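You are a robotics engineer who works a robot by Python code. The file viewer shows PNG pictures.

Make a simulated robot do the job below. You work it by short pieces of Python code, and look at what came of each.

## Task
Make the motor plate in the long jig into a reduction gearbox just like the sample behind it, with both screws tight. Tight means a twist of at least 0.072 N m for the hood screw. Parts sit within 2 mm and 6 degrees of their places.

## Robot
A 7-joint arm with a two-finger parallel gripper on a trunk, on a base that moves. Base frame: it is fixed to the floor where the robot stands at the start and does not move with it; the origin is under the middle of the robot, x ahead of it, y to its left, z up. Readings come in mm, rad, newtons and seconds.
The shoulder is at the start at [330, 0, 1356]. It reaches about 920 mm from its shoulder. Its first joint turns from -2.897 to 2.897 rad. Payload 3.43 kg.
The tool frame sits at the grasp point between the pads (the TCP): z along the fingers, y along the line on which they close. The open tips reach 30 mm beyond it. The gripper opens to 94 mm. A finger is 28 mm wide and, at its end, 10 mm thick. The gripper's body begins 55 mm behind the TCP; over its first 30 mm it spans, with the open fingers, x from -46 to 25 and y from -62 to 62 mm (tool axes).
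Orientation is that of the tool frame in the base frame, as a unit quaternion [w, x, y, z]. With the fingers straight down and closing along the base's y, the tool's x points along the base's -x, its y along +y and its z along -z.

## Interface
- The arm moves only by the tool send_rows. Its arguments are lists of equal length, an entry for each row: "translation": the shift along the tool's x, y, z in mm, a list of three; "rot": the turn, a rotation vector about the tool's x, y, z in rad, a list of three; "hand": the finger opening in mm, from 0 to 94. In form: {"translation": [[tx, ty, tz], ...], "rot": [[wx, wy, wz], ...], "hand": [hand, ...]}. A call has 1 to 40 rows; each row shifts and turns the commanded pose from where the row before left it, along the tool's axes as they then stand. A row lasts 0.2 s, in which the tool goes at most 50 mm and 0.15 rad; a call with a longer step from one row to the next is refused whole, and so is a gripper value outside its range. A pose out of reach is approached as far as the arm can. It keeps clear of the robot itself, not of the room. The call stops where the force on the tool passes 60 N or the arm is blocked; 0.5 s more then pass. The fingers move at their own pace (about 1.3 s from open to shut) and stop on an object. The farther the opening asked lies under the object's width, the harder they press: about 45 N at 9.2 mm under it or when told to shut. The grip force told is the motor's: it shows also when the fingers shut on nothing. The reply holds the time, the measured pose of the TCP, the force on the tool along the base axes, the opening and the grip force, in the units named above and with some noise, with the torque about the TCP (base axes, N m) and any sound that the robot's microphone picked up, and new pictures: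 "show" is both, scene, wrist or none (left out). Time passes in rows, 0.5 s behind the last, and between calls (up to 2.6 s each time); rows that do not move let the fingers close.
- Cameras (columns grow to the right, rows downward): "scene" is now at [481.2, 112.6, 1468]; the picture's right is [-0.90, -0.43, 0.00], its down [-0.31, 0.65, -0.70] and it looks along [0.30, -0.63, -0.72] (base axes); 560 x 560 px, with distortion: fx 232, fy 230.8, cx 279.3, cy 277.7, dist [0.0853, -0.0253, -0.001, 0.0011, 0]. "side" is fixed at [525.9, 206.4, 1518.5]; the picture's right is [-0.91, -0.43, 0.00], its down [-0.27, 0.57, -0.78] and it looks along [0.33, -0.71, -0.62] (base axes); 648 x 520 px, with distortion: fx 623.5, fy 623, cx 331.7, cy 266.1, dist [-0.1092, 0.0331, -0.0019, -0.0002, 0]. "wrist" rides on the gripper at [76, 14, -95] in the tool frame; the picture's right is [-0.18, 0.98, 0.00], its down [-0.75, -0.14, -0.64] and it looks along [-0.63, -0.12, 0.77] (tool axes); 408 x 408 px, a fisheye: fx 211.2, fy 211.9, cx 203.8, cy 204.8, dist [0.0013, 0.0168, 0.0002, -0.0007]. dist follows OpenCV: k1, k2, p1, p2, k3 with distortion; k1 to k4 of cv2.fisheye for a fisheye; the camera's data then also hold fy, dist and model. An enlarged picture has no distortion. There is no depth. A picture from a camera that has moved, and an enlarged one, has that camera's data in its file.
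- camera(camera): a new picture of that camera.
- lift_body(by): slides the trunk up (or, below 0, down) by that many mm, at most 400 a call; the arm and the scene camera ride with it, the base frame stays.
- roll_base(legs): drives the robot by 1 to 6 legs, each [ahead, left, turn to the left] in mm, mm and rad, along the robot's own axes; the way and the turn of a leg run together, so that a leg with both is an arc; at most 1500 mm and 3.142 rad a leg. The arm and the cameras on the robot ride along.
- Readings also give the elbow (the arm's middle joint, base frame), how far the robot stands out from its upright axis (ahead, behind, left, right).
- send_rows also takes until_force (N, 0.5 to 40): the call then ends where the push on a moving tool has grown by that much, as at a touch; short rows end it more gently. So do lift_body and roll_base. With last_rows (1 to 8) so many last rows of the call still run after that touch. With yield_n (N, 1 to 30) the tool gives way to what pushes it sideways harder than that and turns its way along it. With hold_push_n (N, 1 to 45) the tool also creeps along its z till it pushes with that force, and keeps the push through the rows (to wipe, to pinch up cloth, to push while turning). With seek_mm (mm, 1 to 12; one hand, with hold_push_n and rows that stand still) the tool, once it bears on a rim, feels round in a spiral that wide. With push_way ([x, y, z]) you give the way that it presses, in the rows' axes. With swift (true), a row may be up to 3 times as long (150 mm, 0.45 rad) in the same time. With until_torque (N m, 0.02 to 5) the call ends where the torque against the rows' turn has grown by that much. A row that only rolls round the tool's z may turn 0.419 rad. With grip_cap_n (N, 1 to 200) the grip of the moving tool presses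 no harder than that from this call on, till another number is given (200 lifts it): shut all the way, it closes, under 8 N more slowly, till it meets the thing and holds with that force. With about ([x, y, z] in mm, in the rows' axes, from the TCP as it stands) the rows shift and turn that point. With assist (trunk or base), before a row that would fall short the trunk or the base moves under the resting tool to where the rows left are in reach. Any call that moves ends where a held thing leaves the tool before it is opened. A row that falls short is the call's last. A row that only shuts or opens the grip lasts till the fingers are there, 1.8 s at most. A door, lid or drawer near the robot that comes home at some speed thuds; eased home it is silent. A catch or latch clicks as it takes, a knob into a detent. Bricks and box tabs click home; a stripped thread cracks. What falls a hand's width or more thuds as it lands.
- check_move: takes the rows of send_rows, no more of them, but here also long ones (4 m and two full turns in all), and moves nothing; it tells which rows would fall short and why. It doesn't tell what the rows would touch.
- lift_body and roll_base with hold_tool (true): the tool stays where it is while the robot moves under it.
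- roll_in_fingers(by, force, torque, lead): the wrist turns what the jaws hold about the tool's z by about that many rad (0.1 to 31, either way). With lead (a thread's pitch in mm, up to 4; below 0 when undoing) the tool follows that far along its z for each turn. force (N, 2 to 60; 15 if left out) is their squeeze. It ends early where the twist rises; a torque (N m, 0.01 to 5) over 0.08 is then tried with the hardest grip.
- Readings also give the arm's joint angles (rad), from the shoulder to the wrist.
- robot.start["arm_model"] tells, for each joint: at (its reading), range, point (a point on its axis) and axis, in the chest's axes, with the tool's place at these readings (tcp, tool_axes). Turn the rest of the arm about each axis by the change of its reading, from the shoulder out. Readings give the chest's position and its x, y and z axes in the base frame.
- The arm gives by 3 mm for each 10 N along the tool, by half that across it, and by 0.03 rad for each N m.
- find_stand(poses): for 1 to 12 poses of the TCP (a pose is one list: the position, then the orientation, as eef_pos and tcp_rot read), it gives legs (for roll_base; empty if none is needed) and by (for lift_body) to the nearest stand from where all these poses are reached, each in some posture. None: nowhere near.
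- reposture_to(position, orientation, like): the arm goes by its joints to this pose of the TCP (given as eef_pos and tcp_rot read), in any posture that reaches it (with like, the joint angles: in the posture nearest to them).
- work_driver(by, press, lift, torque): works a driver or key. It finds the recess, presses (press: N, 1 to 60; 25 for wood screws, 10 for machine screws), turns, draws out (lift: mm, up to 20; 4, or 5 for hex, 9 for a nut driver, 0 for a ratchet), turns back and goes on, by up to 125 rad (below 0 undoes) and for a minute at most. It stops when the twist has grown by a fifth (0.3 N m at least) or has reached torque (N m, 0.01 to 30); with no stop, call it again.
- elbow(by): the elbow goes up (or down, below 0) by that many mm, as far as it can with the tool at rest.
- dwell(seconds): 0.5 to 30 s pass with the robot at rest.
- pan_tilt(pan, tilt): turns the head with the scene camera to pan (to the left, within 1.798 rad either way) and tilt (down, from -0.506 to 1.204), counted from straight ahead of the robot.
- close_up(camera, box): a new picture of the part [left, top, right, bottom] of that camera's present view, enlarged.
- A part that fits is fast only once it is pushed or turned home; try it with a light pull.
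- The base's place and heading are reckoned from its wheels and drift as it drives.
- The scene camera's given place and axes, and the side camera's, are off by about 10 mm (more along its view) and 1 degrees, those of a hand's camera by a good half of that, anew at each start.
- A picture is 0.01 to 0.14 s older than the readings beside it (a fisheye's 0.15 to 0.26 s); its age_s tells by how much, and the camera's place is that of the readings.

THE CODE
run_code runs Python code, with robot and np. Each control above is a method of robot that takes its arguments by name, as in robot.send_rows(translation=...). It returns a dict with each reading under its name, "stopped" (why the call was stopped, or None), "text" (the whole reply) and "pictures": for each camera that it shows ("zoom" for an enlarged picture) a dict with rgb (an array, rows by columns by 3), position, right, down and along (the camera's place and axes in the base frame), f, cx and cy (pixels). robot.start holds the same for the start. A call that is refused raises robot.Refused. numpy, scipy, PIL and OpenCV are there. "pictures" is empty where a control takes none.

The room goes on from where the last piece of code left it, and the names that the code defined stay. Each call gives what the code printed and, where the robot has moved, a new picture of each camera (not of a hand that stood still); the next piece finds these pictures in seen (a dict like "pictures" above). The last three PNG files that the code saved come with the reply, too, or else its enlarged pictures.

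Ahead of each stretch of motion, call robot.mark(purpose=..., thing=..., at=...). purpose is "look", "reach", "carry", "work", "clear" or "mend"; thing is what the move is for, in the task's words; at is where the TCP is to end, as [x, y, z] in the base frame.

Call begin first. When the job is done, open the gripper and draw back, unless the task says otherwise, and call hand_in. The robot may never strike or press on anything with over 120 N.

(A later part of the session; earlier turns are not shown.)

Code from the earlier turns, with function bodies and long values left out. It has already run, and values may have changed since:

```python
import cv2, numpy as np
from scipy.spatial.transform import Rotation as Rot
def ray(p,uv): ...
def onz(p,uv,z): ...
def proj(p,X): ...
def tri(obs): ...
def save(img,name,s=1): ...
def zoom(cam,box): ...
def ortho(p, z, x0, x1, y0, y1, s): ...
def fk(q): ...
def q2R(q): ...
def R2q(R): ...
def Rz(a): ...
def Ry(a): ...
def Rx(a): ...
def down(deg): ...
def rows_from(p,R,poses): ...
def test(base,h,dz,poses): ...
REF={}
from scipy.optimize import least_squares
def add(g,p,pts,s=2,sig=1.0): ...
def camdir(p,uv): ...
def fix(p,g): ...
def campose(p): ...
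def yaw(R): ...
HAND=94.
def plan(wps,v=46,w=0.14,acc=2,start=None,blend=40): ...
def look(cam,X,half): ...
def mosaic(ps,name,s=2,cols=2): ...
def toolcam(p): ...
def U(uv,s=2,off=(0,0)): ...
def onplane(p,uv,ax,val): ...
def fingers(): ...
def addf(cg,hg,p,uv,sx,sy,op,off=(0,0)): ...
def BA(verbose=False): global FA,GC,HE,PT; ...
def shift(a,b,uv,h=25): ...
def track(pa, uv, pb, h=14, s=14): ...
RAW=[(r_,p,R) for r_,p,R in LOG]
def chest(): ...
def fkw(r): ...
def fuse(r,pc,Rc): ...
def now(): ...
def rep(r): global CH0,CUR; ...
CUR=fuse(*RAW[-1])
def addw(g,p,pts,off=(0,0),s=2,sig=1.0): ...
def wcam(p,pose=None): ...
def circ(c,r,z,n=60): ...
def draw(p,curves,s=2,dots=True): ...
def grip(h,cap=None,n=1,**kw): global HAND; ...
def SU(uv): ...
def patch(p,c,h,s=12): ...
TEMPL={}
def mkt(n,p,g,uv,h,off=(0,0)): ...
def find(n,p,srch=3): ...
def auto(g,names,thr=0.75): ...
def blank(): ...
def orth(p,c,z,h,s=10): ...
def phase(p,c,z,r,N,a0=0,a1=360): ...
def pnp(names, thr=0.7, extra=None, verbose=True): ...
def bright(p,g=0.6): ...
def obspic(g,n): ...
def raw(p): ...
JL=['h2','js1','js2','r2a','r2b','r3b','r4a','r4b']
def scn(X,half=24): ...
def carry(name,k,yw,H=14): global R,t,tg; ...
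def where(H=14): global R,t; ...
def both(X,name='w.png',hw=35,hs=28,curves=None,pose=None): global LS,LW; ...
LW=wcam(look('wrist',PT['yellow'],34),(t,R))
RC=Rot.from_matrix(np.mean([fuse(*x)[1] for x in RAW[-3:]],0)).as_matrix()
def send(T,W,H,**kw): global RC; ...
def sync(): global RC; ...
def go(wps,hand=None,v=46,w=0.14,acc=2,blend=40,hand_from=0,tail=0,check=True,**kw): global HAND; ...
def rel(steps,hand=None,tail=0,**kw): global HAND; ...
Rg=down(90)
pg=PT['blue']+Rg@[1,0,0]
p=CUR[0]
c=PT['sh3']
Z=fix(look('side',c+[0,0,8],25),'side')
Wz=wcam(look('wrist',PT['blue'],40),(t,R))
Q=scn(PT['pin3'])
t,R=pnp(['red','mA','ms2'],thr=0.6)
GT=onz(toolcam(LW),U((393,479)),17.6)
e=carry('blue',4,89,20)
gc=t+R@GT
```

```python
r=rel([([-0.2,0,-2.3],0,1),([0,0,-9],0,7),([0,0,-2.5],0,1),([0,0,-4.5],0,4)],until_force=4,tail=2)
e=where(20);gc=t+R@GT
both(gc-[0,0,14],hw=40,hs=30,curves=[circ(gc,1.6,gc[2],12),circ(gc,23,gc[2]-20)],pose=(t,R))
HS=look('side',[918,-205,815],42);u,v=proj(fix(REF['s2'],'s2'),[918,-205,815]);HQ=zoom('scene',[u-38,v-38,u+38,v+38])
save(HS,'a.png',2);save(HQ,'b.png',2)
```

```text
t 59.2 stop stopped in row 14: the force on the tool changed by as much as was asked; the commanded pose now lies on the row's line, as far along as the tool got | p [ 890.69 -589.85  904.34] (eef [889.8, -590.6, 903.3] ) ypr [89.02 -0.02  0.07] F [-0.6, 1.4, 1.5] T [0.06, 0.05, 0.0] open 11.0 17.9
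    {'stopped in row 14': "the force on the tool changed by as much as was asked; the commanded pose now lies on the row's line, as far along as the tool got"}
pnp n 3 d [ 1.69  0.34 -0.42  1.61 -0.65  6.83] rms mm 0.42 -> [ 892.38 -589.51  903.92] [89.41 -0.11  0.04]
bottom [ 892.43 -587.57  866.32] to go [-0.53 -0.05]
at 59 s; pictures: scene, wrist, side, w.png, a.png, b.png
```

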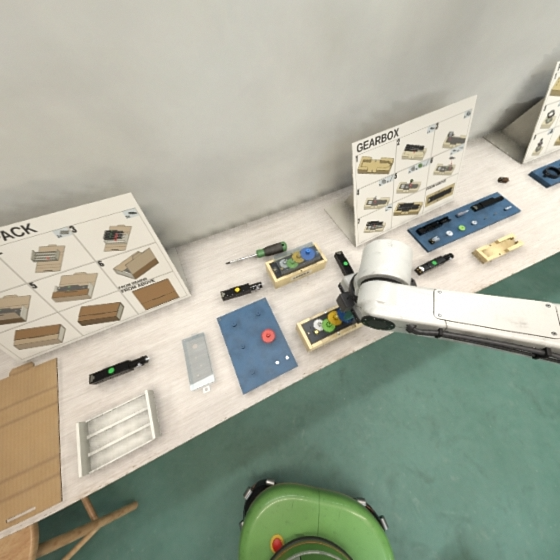

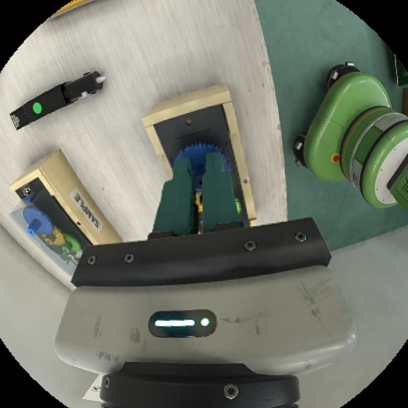

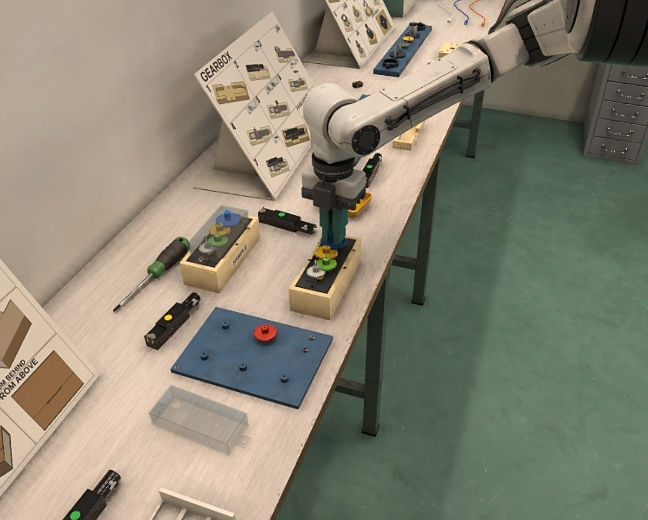

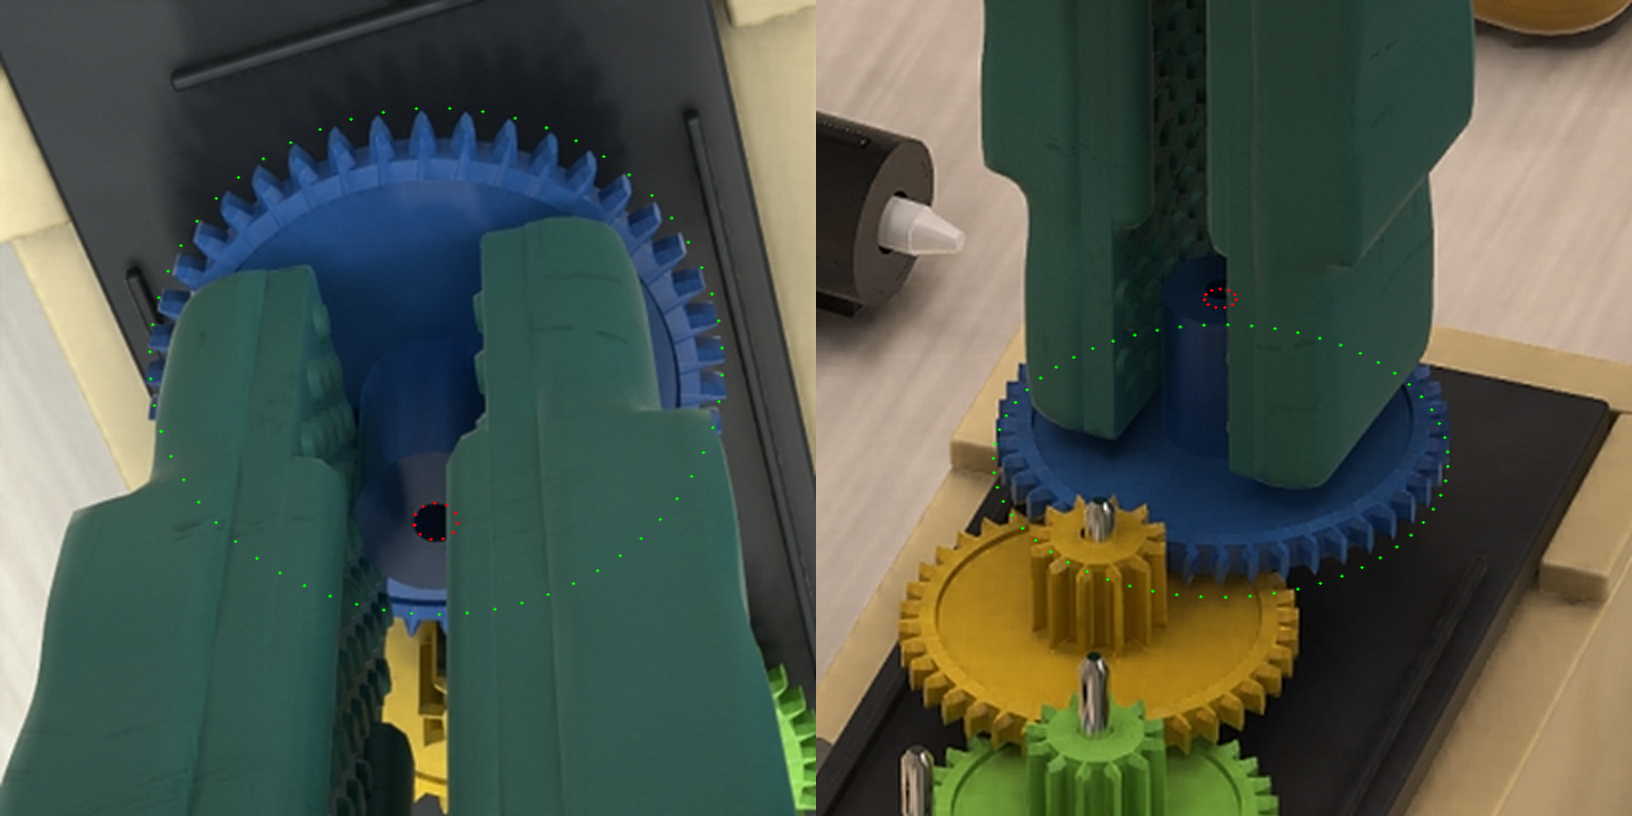

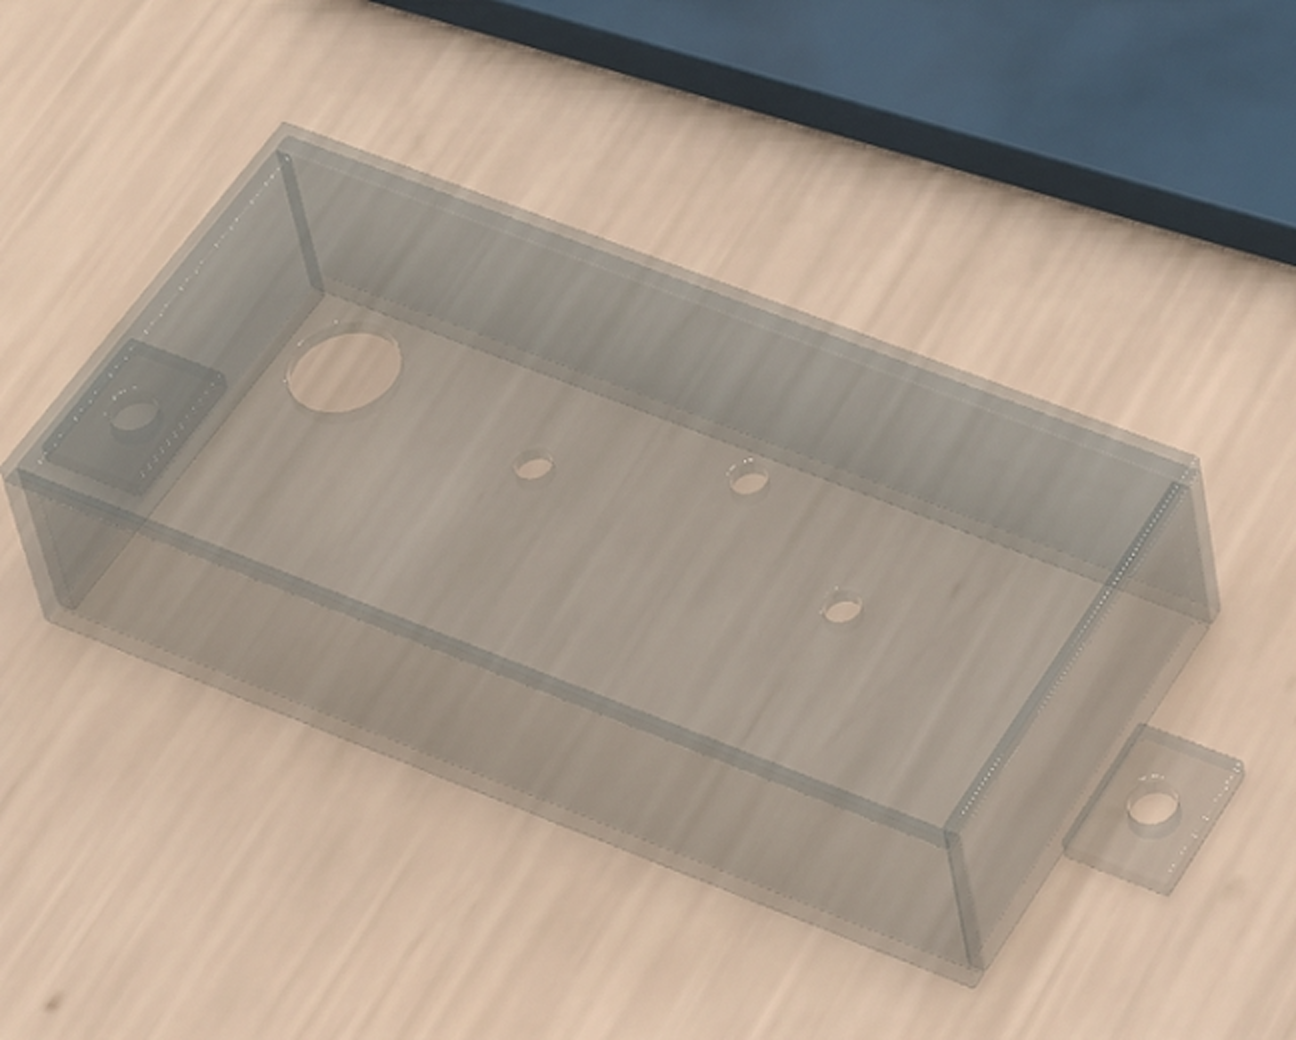

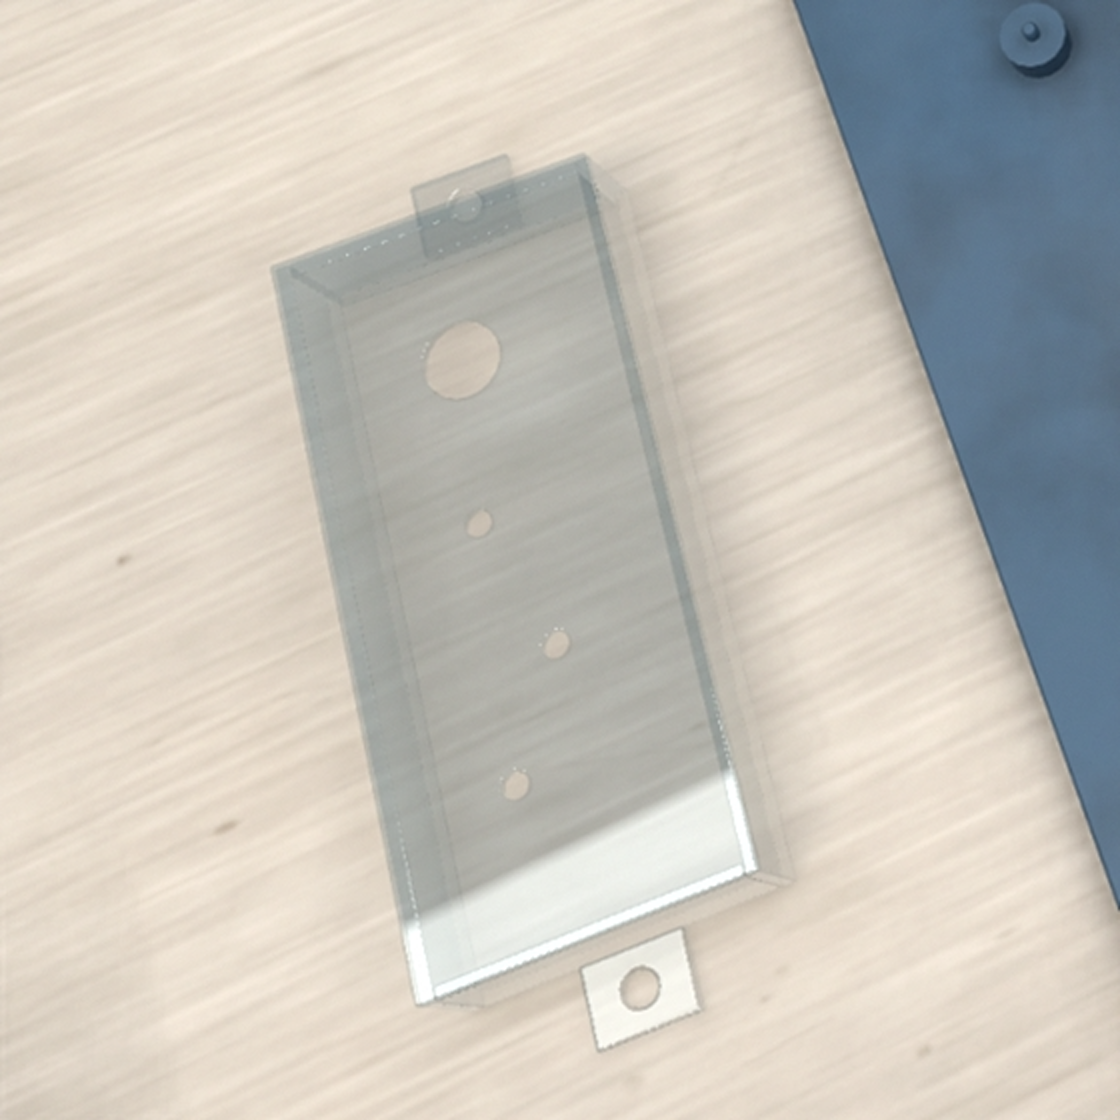

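```python
a=fix(HS,'side');b=fix(HQ,'s2');HP={}
for n,u1,u2 in [('pin4',(344,372),(462,360)),('pin3',(534,466),(480,523)),('pin2',(748,479),(556,644)),('pin1',(841,607),(516,785)),('h1',(1154,799),(640,987)),('h2',(134,408),(465,204)),('A',(283,121),(586,154)),('B',(1199,456),(757,871)),('C',(950,838),(417,1004)),('D',(0,472),(271,268))]:
    HP[n],e=tri([(a,U(u1)),(b,U(u2))]);print(n,HP[n],round(e[0],2))
ks=['pin1','pin2','pin3','pin4','h1','h2']
X=np.array([HP[k][:2] for k in ks]);Y=np.array([PT[k][:2] for k in ks])
Xc,Yc=X-X.mean(0),Y-Y.mean(0);ang=np.arctan2((Xc[:,0]*Yc[:,1]-Xc[:,1]*Yc[:,0]).sum(),(Xc*Yc).sum())
print(np.degrees(ang),Xc@Rz(ang)[:2,:2].T-Yc)
d=HP['h2']-HP['h1'];print(np.degrees(np.arctan2(d[1],d[0])),np.linalg.norm(d))
d=PT['h2']-PT['h1'];print(np.degrees(np.arctan2(d[1],d[0])),np.linalg.norm(d))
print(np.linalg.norm(HP['A']-HP['B']),np.linalg.norm(HP['C']-HP['B']))
print(onz(b,U([(620,987),(661,987)]),HP['h1'][2]))
print(r['joint angles'],r["joints allow a turn about the tool's z of"] if "joints allow a turn about the tool's z of" in r else '')
```

```text
pin4 [ 955.48 -200.04  827.02] 0.3
pin3 [ 927.42 -197.98  827.22] 0.31
pin2 [ 903.73 -206.44  827.7 ] 0.33
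pin1 [ 884.28 -195.94  827.64] 0.36
h1 [ 850.44 -202.87  802.73] 0.07
h2 [ 990.42 -199.35  802.6 ] 0.23
A [ 983.81 -227.52  827.83] 0.58
B [ 858.06 -230.52  828.31] 0.37
C [ 856.95 -174.97  827.64] 0.01
D [ 982.48 -171.48  827.44] 0.41
-86.0570548523264 [[-0.08 -0.05]
 [-0.   -0.07]
 [-0.18  0.01]
 [ 0.06 -0.09]
 [ 0.13  0.11]
 [ 0.07  0.09]]
1.4380931512692432 140.0259887906143
-84.59529342515009 140.0062089482687
125.78174513040464 55.56120629721314
[[ 851.5  -199.75  802.73]
 [ 849.18 -206.2   802.73]]
[0.836, 1.248, -2.121, 2.079, 1.002, -1.288, -0.639] [4.363, -2.618]
at 59 s; pictures: none, as the robot has not moved
```

```python
robot.mark(purpose='clear',thing='blue gear',at=list(CUR[0]+[0,0,35]))
r=grip(22)
HC=(HP['h1']+HP['h2'])/2;Rg=down(181.44);pg=np.r_[HC[:2],842]
robot.mark(purpose='reach',thing='hood',at=list(pg))
p=CUR[0]
r=go([(p+[0,0,22],None),(p+[0,0,40],None),(pg+[0,-10,75],Rg),(pg+[0,0,40],Rg),(pg,Rg)],hand=74,hand_from=3,blend=25,tail=2)
print(r['joint angles'])
Z=fix(look('side',PT['sh3']+[0,0,8],36),'side');c=PT['sh4']
both(np.r_[HC[:2]+[15,0],820],hw=75,hs=45,curves=[circ(HP['pin4'],7,827.3,30),circ(HP['h2'],3,802.6,16),circ(HP['pin3'],2,827.3,12)])
save(draw(Z,[circ(c,6,c[2]+20,20)]),'a.png')
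```

```text
t 59.9 stop None | p [ 890.81 -589.91  903.8 ] (eef [890.0, -590.8, 902.9] ) ypr [89.05  0.04  0.12] F [0.6, 0.8, -0.3] T [0.02, -0.02, -0.01] open 22.1 0.1
    {'mean force': [-0.37, 0.22, 0.42]}
t 64.0 stop None | p [ 919.47 -200.96  840.31] (eef [921.1, -202.2, 840.0] ) ypr [-178.8    -0.24    0.09] F [-0.4, 1.2, 0.3] T [-0.03, 0.0, 0.03] open 73.3 0.1
    {'mean force': [0.21, -0.23, 0.05]}
[-0.241, 1.155, -2.073, 1.689, 1.061, -1.171, -1.522]
at 64 s; pictures: scene, wrist, side, w.png, a.png
```

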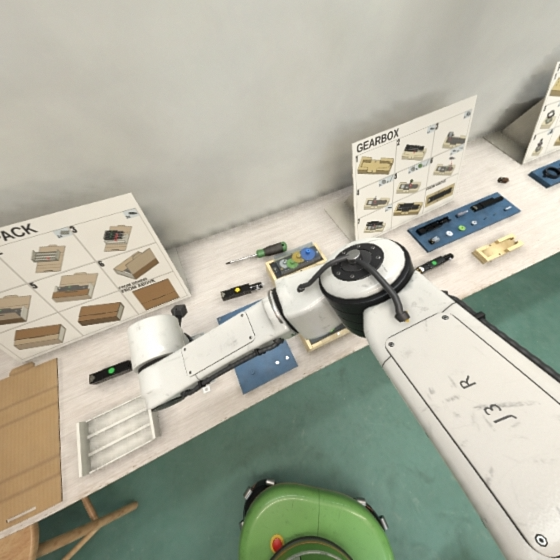

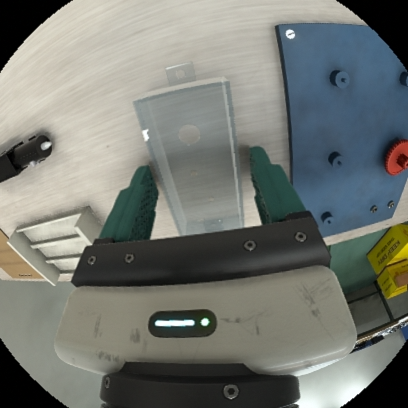

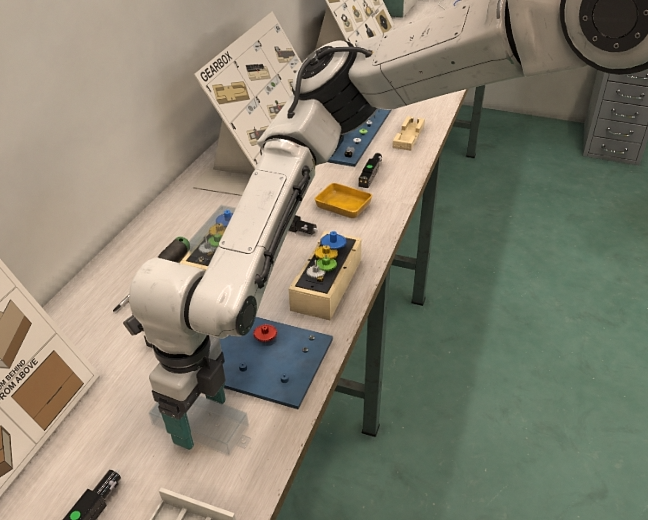

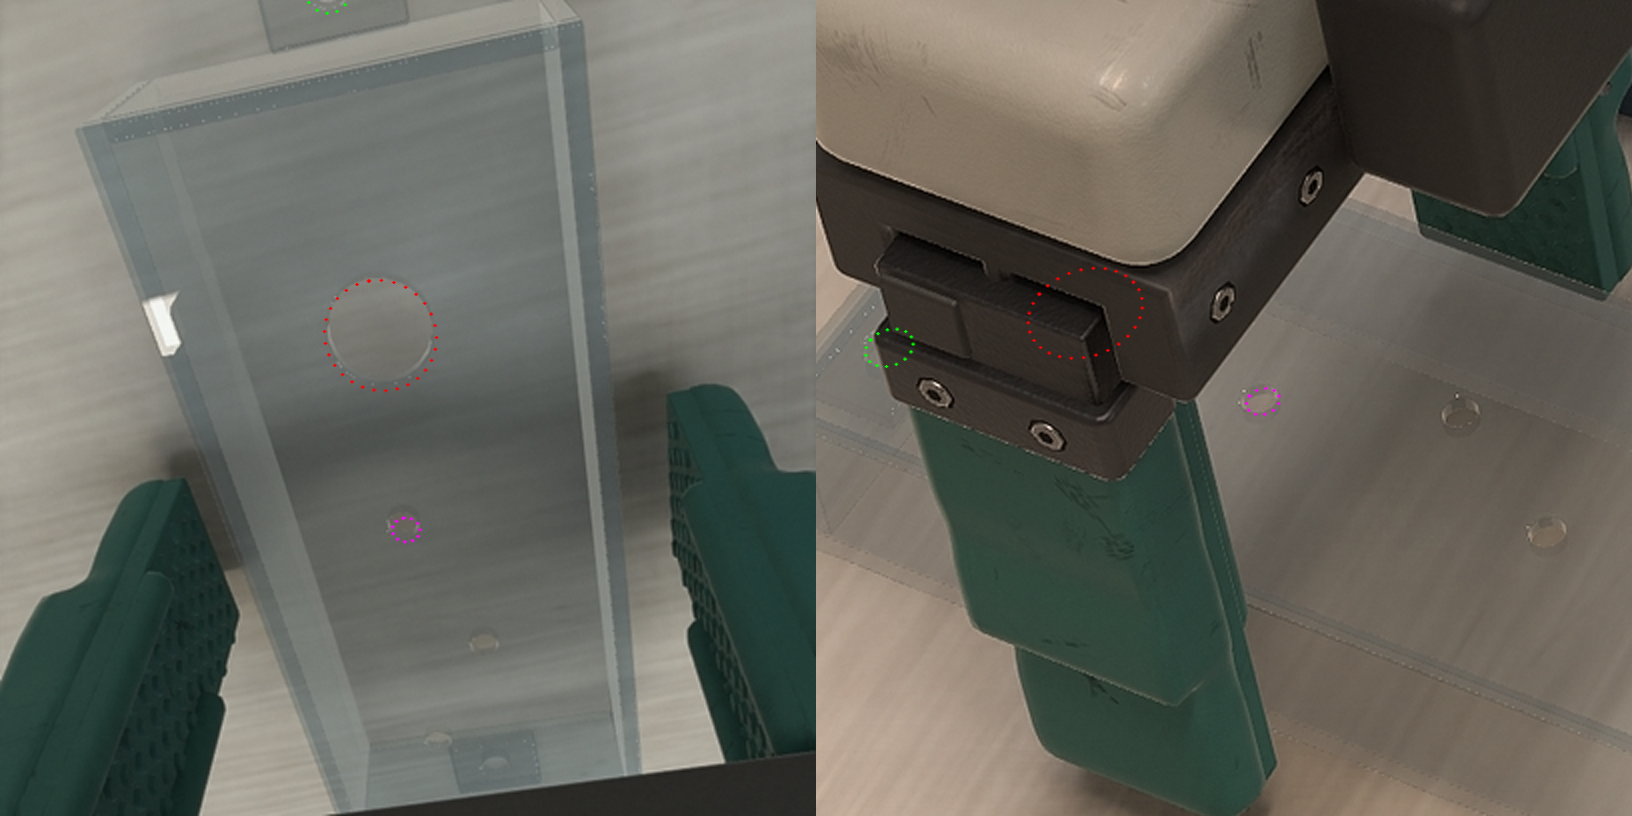

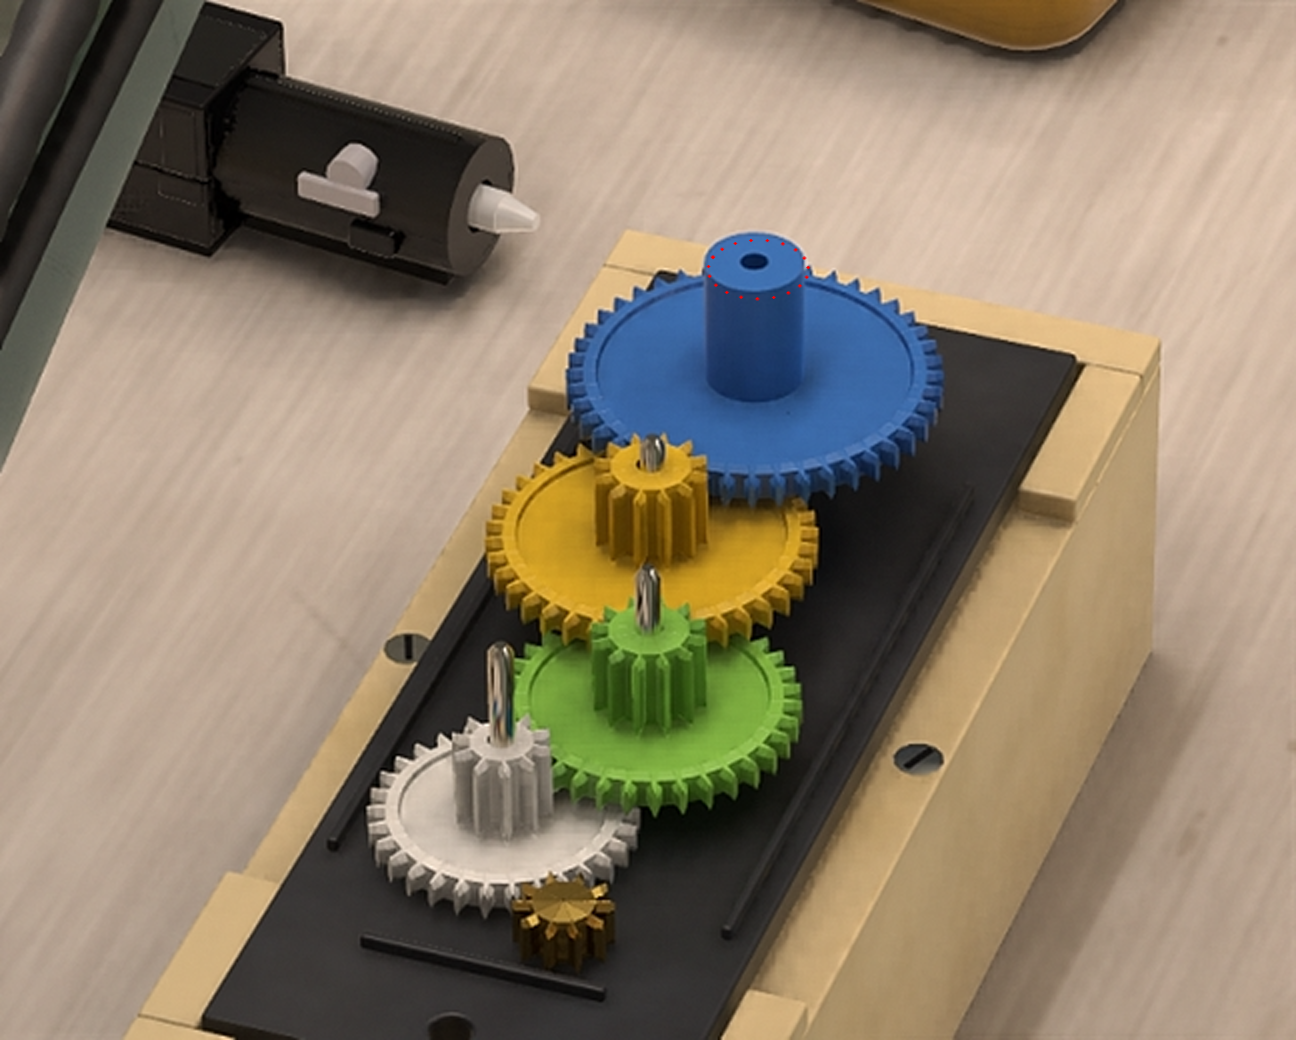

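```python
print(PT['Sblue'])
r=grip(30,cap=15)
LW=look('wrist',(HP['pin4']+HP['h2'])/2,55);LW2=look('wrist',HP['pin2'],45)
mosaic([LW,LW2],'w.png')
LS=fix(look('side',(HP['h1']+HP['pin2'])/2,30),'side');save(draw(LS,[circ(HP['h1'],3.3,802.7,16),circ(HP['pin1'],2,827.5,12),circ(HP['pin3'],2,827.3,12)],1),'a.png')
```

```text
[1095.97 -568.19  887.08]
t 66.0 stop None | p [ 920.16 -201.48  840.81] (eef [919.7, -202.4, 840.7] ) ypr [-178.29   -0.25    0.13] F [-1.4, 0.4, 0.4] T [-0.04, 0.02, 0.01] open 56.0 11.8
    {'mean force': [-0.15, -0.14, 0.33]}
at 66 s; pictures: scene, wrist, side, w.png, a.png
```

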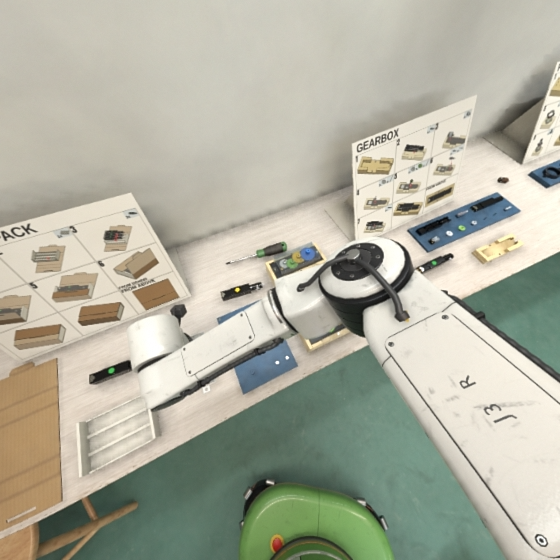

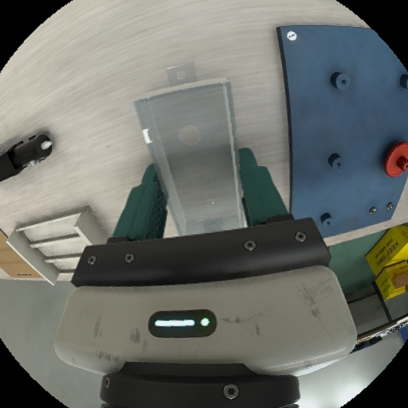

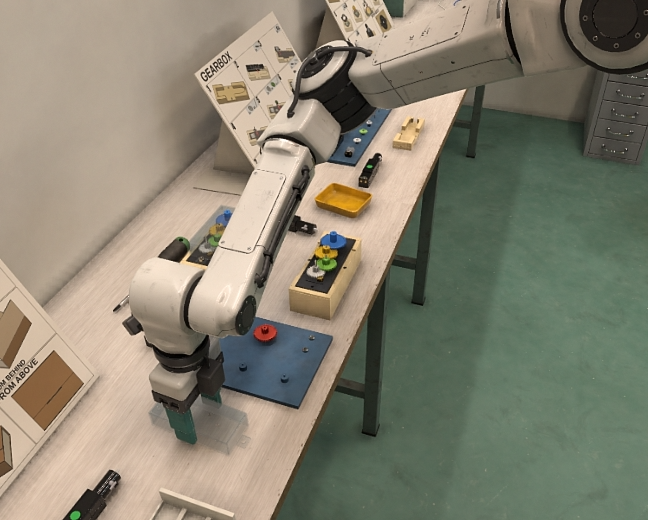

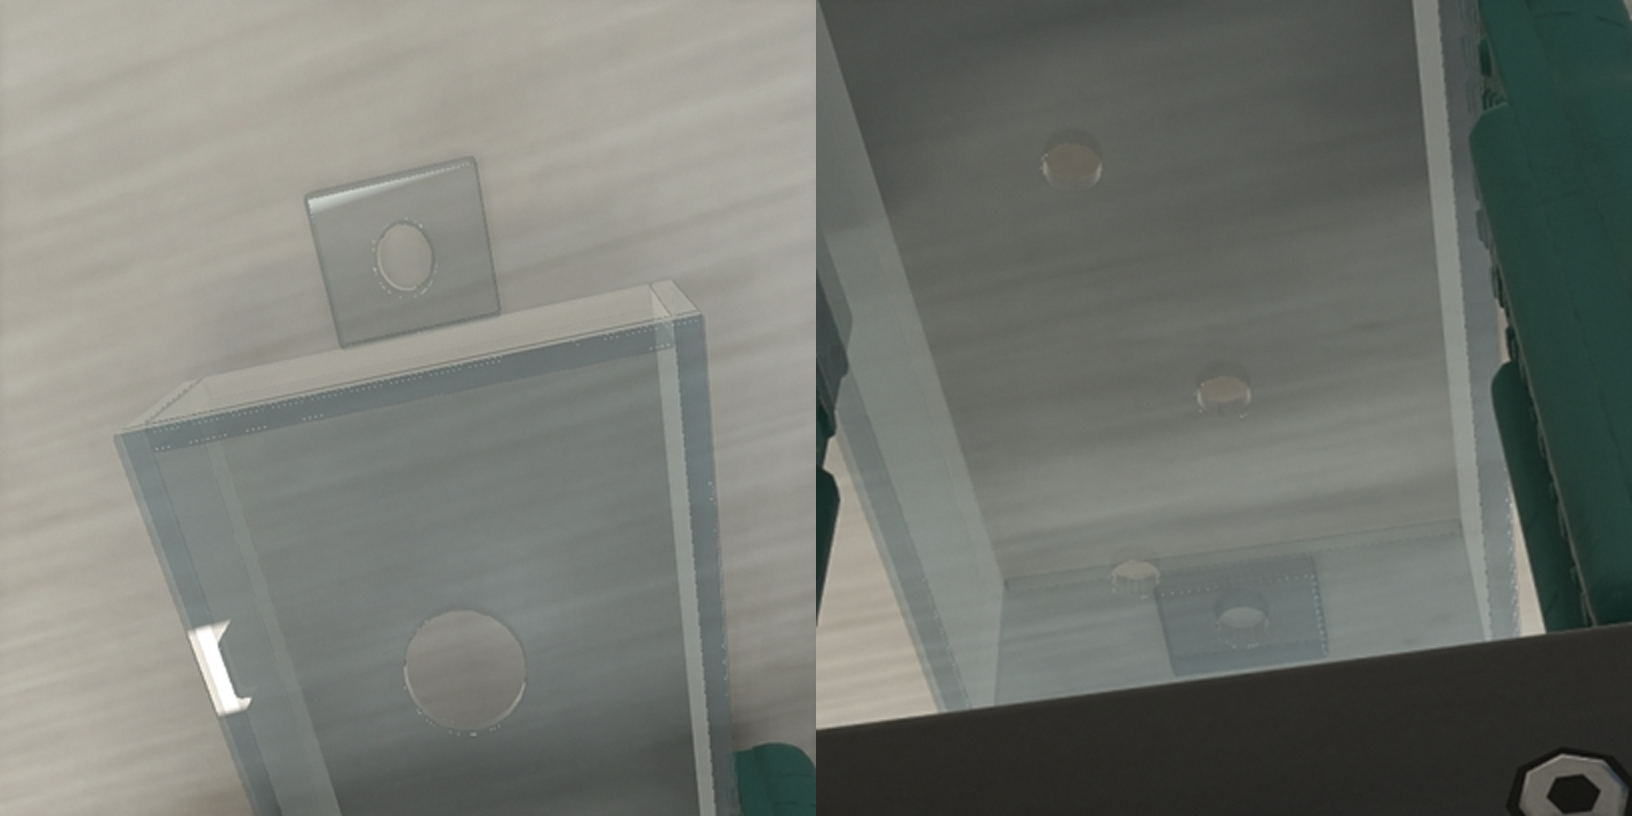

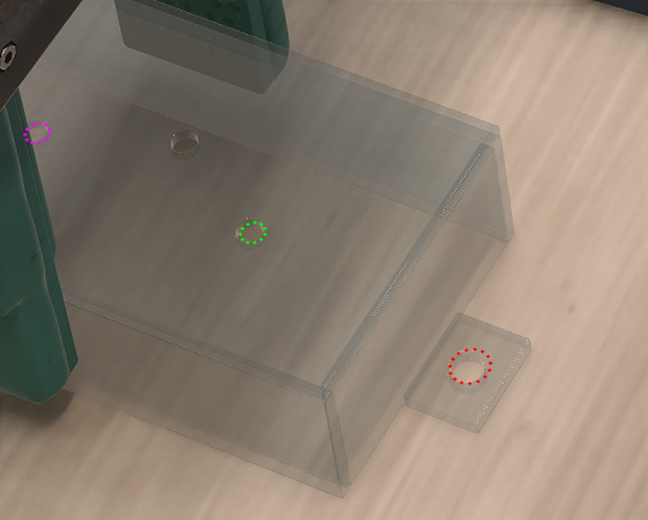

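```python
Xm=X.mean(0);Ym=Y.mean(0)
HM={k:np.r_[Rz(ang)[:2,:2]@(v[:2]-Xm)+Ym,0] for k,v in HP.items()}
for k in HM: HM[k][2]=850.95+(3 if k[0]=='h' else 27.6 if k[0]=='p' else 28.5)
ob=[(LW,'h2',(405,259)),(LW,'pin4',(465,671)),(LW,'D',(113,437)),(LW,'A',(704,316)),(LW2,'pin3',(1071-816,162)),(LW2,'pin2',(1223-816,390)),(LW2,'pin1',(1135-816,571)),(LW2,'h1',(1243-816,624))]
ds=np.array([camdir(p_,U(uv)) for p_,k,uv in ob]);Xs=np.array([HM[k] for p_,k,uv in ob])
t0=np.r_[(HM['h1']+HM['h2'])[:2]/2,CUR[0][2]+51.25];R0=Rz(ang)@CUR[1]
def pose_(x): return t0+x[:3],Rot.from_rotvec(x[3:]/1000).as_matrix()@R0
def res_(x):
    t,R=pose_(x);v=(Xs-(t+R@HE[0]))@(R@HE[1]);return np.r_[((v-ds*np.linalg.norm(v,axis=1)[:,None])/0.15).ravel(),x[2]/0.7,x[3:5]/2]
s=least_squares(res_,np.zeros(6));TH,RHd=pose_(s.x);print(s.x,TH,yaw(RHd),0.15*np.linalg.norm(s.fun[:-3].reshape(-1,3),axis=1))
robot.mark(purpose='carry',thing='hood',at=list(TH))
p=CUR[0]
r=go([(p+[0,0,50],None),(np.r_[p[:2]+[-5,-90],955],Rz(np.radians(-25))@RC),(TH+[0,0,62],RHd),(TH+[0,0,27],RHd)],blend=30,acc=3,tail=2)
t,R=pnp(JL,thr=0.6);print('to go',TH-t,yaw(RHd)-yaw(R))
M=lambda k:t+R@RHd.T@(HM[k]-TH)
both((PT['pin4']+PT['h2'])/2,hw=60,hs=45,curves=[circ(M('pin4'),7,M('pin4')[2],30),circ(M('h2'),3,M('h2')[2],16),circ(M('h1'),3,M('h1')[2],16),circ(PT['h2'],2.8,851,16)],pose=(t,R))
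```

```text
[-0.12  1.3   0.52  1.63 -0.19  2.37] [ 888.47 -551.53  892.58] [95.79 -0.34  0.11] [0.06 0.24 0.13 0.14 0.19 0.02 0.09 0.22]
t 69.7 stop None | p [ 890.8  -550.6   922.05] (eef [891.7, -551.8, 922.3] ) ypr [96.02 -0.05  0.29] F [0.2, 0.3, 0.0] T [0.0, 0.0, -0.02] open 56.0 12.3
    {'mean force': [0.15, 0.0, -1.1]}
h2 [-0.4   0.09] 0.77; js1 [-1.09  0.75] 0.55; js2 [-0.98  0.89] 0.75; r2a [-1.51  0.25] 0.40; r2b [ 3.06 -0.6 ] 0.32; r3b [-0.39  0.5 ] 0.41; r4a [-0.33  0.01] 0.72; r4b [ 2.72 -0.48] 0.25; 
pnp n 3 d [ 0.49 -0.29 -0.33  1.18 -0.57  1.19] rms mm 0.43 -> [ 891.28 -550.89  921.72] [96.09 -0.12  0.25]
to go [ -2.81  -0.64 -29.15] [-0.3  -0.22 -0.14]
at 70 s; pictures: scene, wrist, side, w.png
```

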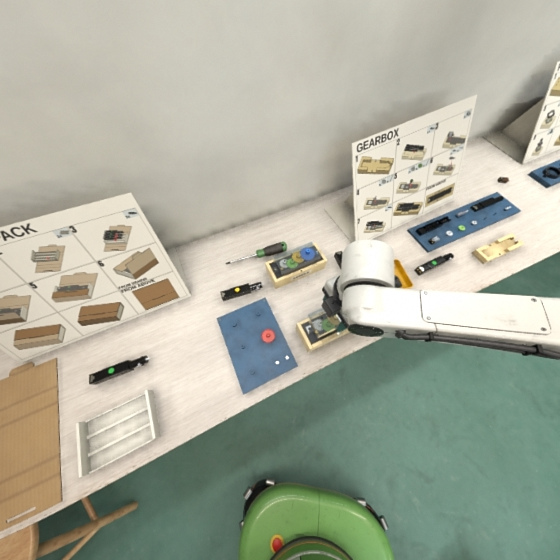

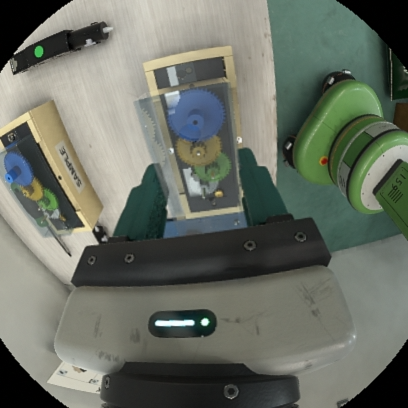

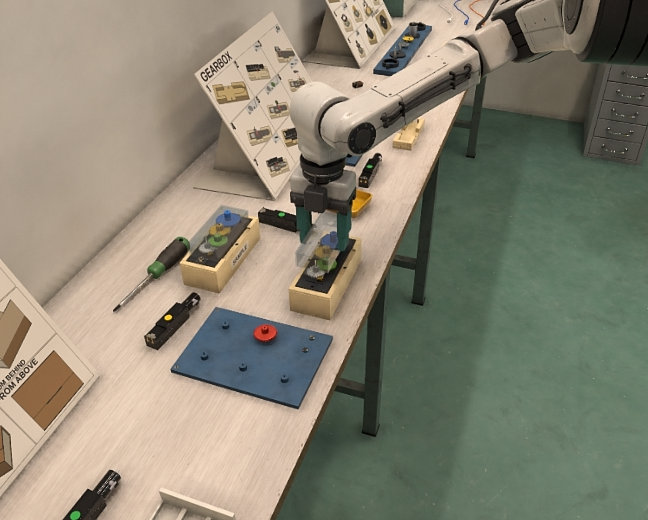

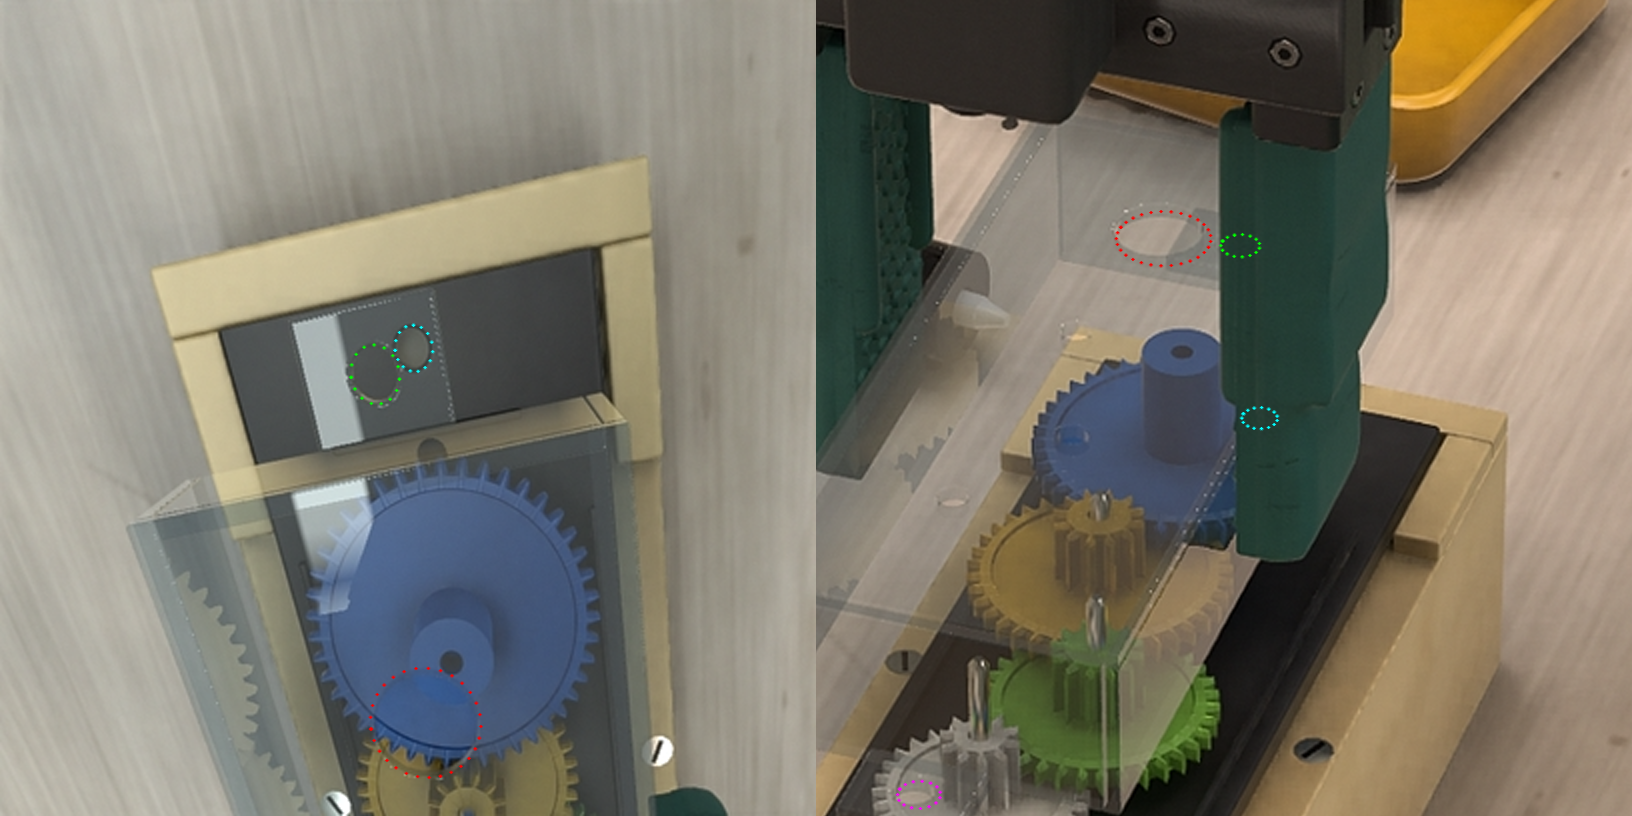

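```python
def pnpm(ob):
    ds=np.array([camdir(p_,U(uv)) for p_,k,uv in ob]);Xs=np.array([PT[k] for p_,k,uv in ob]);t0,R0=CUR
    def pose(x): return t0+x[:3],Rot.from_rotvec(x[3:]/1000).as_matrix()@R0
    def res(x):
        t,R=pose(x);v=(Xs-(t+R@HE[0]))@(R@HE[1]);return np.r_[((v-ds*np.linalg.norm(v,axis=1)[:,None])/0.15).ravel(),x[:3]/[1,1,.7],x[3:]/[1.5,1.5,5]]
    s=least_squares(res,np.zeros(6));t,R=pose(s.x)
    print('pnpm d',s.x,0.15*np.linalg.norm(s.fun[:-6].reshape(-1,3),axis=1),'->',t,yaw(R));return t,R
ob=[(LW,'jD',(151,269)),(LW,'jC',(647,155)),(LW,'js2',(657,751)),(LW,'js1',(337,804)),(LW,'h2',(413,348))]
t,R=pnpm(ob);e=TH-t;print(e,yaw(RHd)-yaw(R))
q=wcam(LW,(t,R))
for n,uv,h in [('jD',(151,269),5),('jC',(647,155),5),('js2',(657,751),3)]: TEMPL[n]=(patch(q,onz(q,U(uv),PT[n][2]),h),h)
r=rel([([e[0],e[1],-4],-0.2,2),([0,0,e[2]+4+11.5],0,4)],tail=2,until_force=3)
t,R=pnp(['jC','jD','js2','js1','h2'],thr=0.7);print('to go',TH-t,yaw(RHd)-yaw(R))
def hoodview():
    global LW,LS
    cv=[circ(M('pin4'),7,M('pin4')[2],30),circ(M('h2'),3,M('h2')[2],16),circ(M('h1'),3,M('h1')[2],16),circ(PT['h2'],2.8,851,16),circ(M('pin1'),2,M('pin1')[2],12)]
    LW=wcam(look('wrist',PT['pin4']-[0,10,10],60),(t,R));LS=fix(look('side',PT['sh2']+[0,0,15],42),'side')
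    mosaic([draw(LW,cv),draw(LS,cv)[112:928,240:1056]],'w.png',1)
hoodview()
```

```text
pnpm d [ 1.01 -0.56  0.06  0.29 -0.67 -2.43] [0.13 0.32 0.22 0.44 0.49] -> [ 891.8  -551.17  922.11] [95.88 -0.07  0.25]
[ -3.33  -0.36 -29.53] [-0.09 -0.27 -0.14]
t 71.5 stop None | p [ 885.71 -551.6   902.21] (eef [886.8, -553.2, 902.8] ) ypr [96.03 -0.58  0.09] F [1.5, 0.5, -0.3] T [-0.03, 0.0, 0.01] open 56.0 13.1
    {'mean force': [0.04, -0.04, -0.43]}
jC [-2.16  1.25] 0.96; jD [-1.79  1.19] 0.93; js2 [3.07 2.45] 0.58; js1 [ 2.43 -0.78] 0.38; h2 [-1.3   0.63] 0.79; 
pnp n 3 d [ 1.45 -1.04 -0.25 -0.02 -0.61  3.53] rms mm 0.43 -> [ 887.15 -552.64  901.96] [96.23 -0.57  0.05]
to go [ 1.32  1.11 -9.38] [-0.44  0.23  0.05]
at 72 s; pictures: scene, wrist, side, w.png
```

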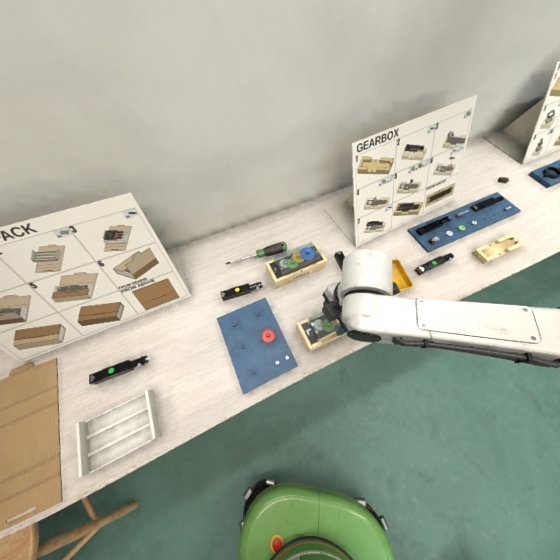

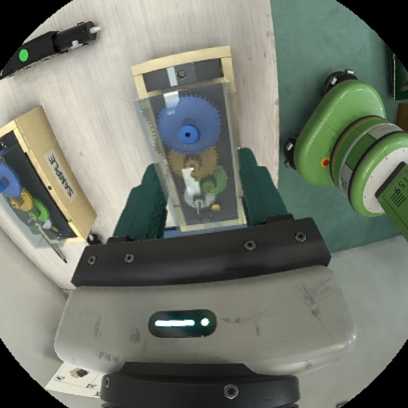

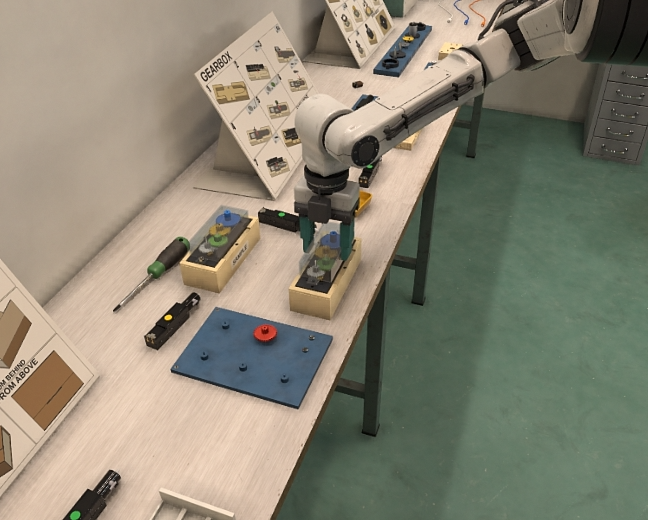

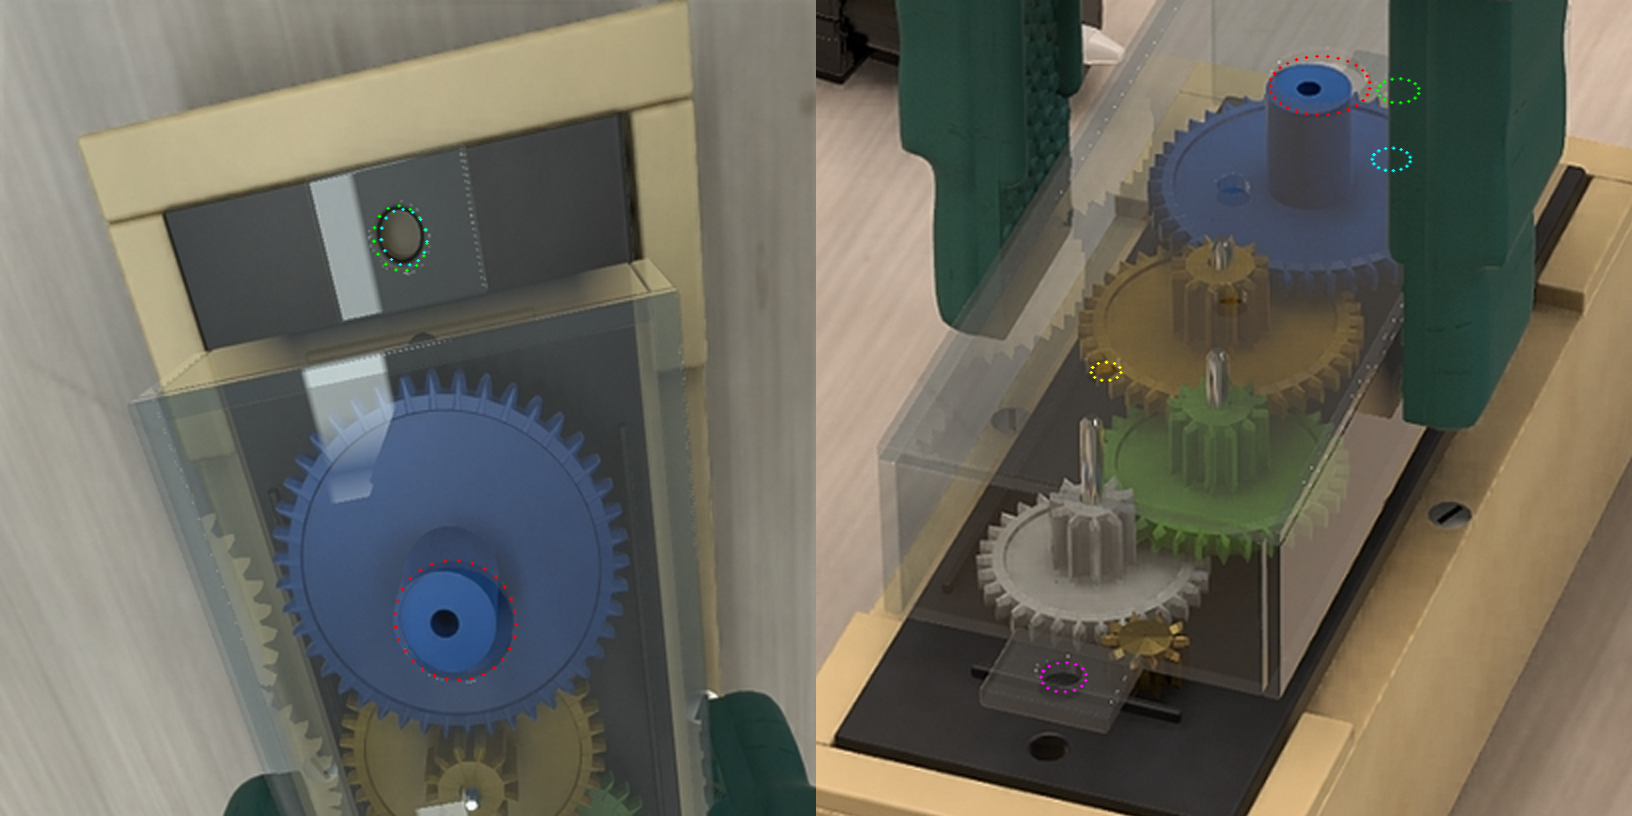

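```python
r=rel([([0.9,0.4,0],-0.2,1),([0,0,-5],0,3)],tail=2,until_force=3)
t,R=pnp(['jC','jD','h2'],thr=0.7);print('to go',TH-t,yaw(RHd)-yaw(R))
hoodview()
```

```text
t 72.8 stop stopped in row 4: the force on the tool changed by as much as was asked; the commanded pose now lies on the row's line, as far along as the tool got | p [ 886.55 -552.31  902.19] (eef [886.1, -551.3, 902.1] ) ypr [95.42 -0.4   0.11] F [-0.3, -0.2, 0.2] T [-0.03, -0.02, 0.01] open 55.6 12.4
    {'stopped in row 4': "the force on the tool changed by as much as was asked; the commanded pose now lies on the row's line, as far along as the tool got"}
jC [-2.5 -0.3] 0.96; jD [-1.89 -0.48] 0.93; h2 [-1.54 -0.9 ] 0.78; 
pnp n 3 d [ 1.58  0.5  -0.57  0.4  -0.54  5.08] rms mm 0.41 -> [ 888.13 -551.81  901.63] [95.71 -0.42  0.08]
to go [ 0.34  0.28 -9.05] [0.08 0.08 0.03]
at 73 s; pictures: scene, wrist, side, w.png
```

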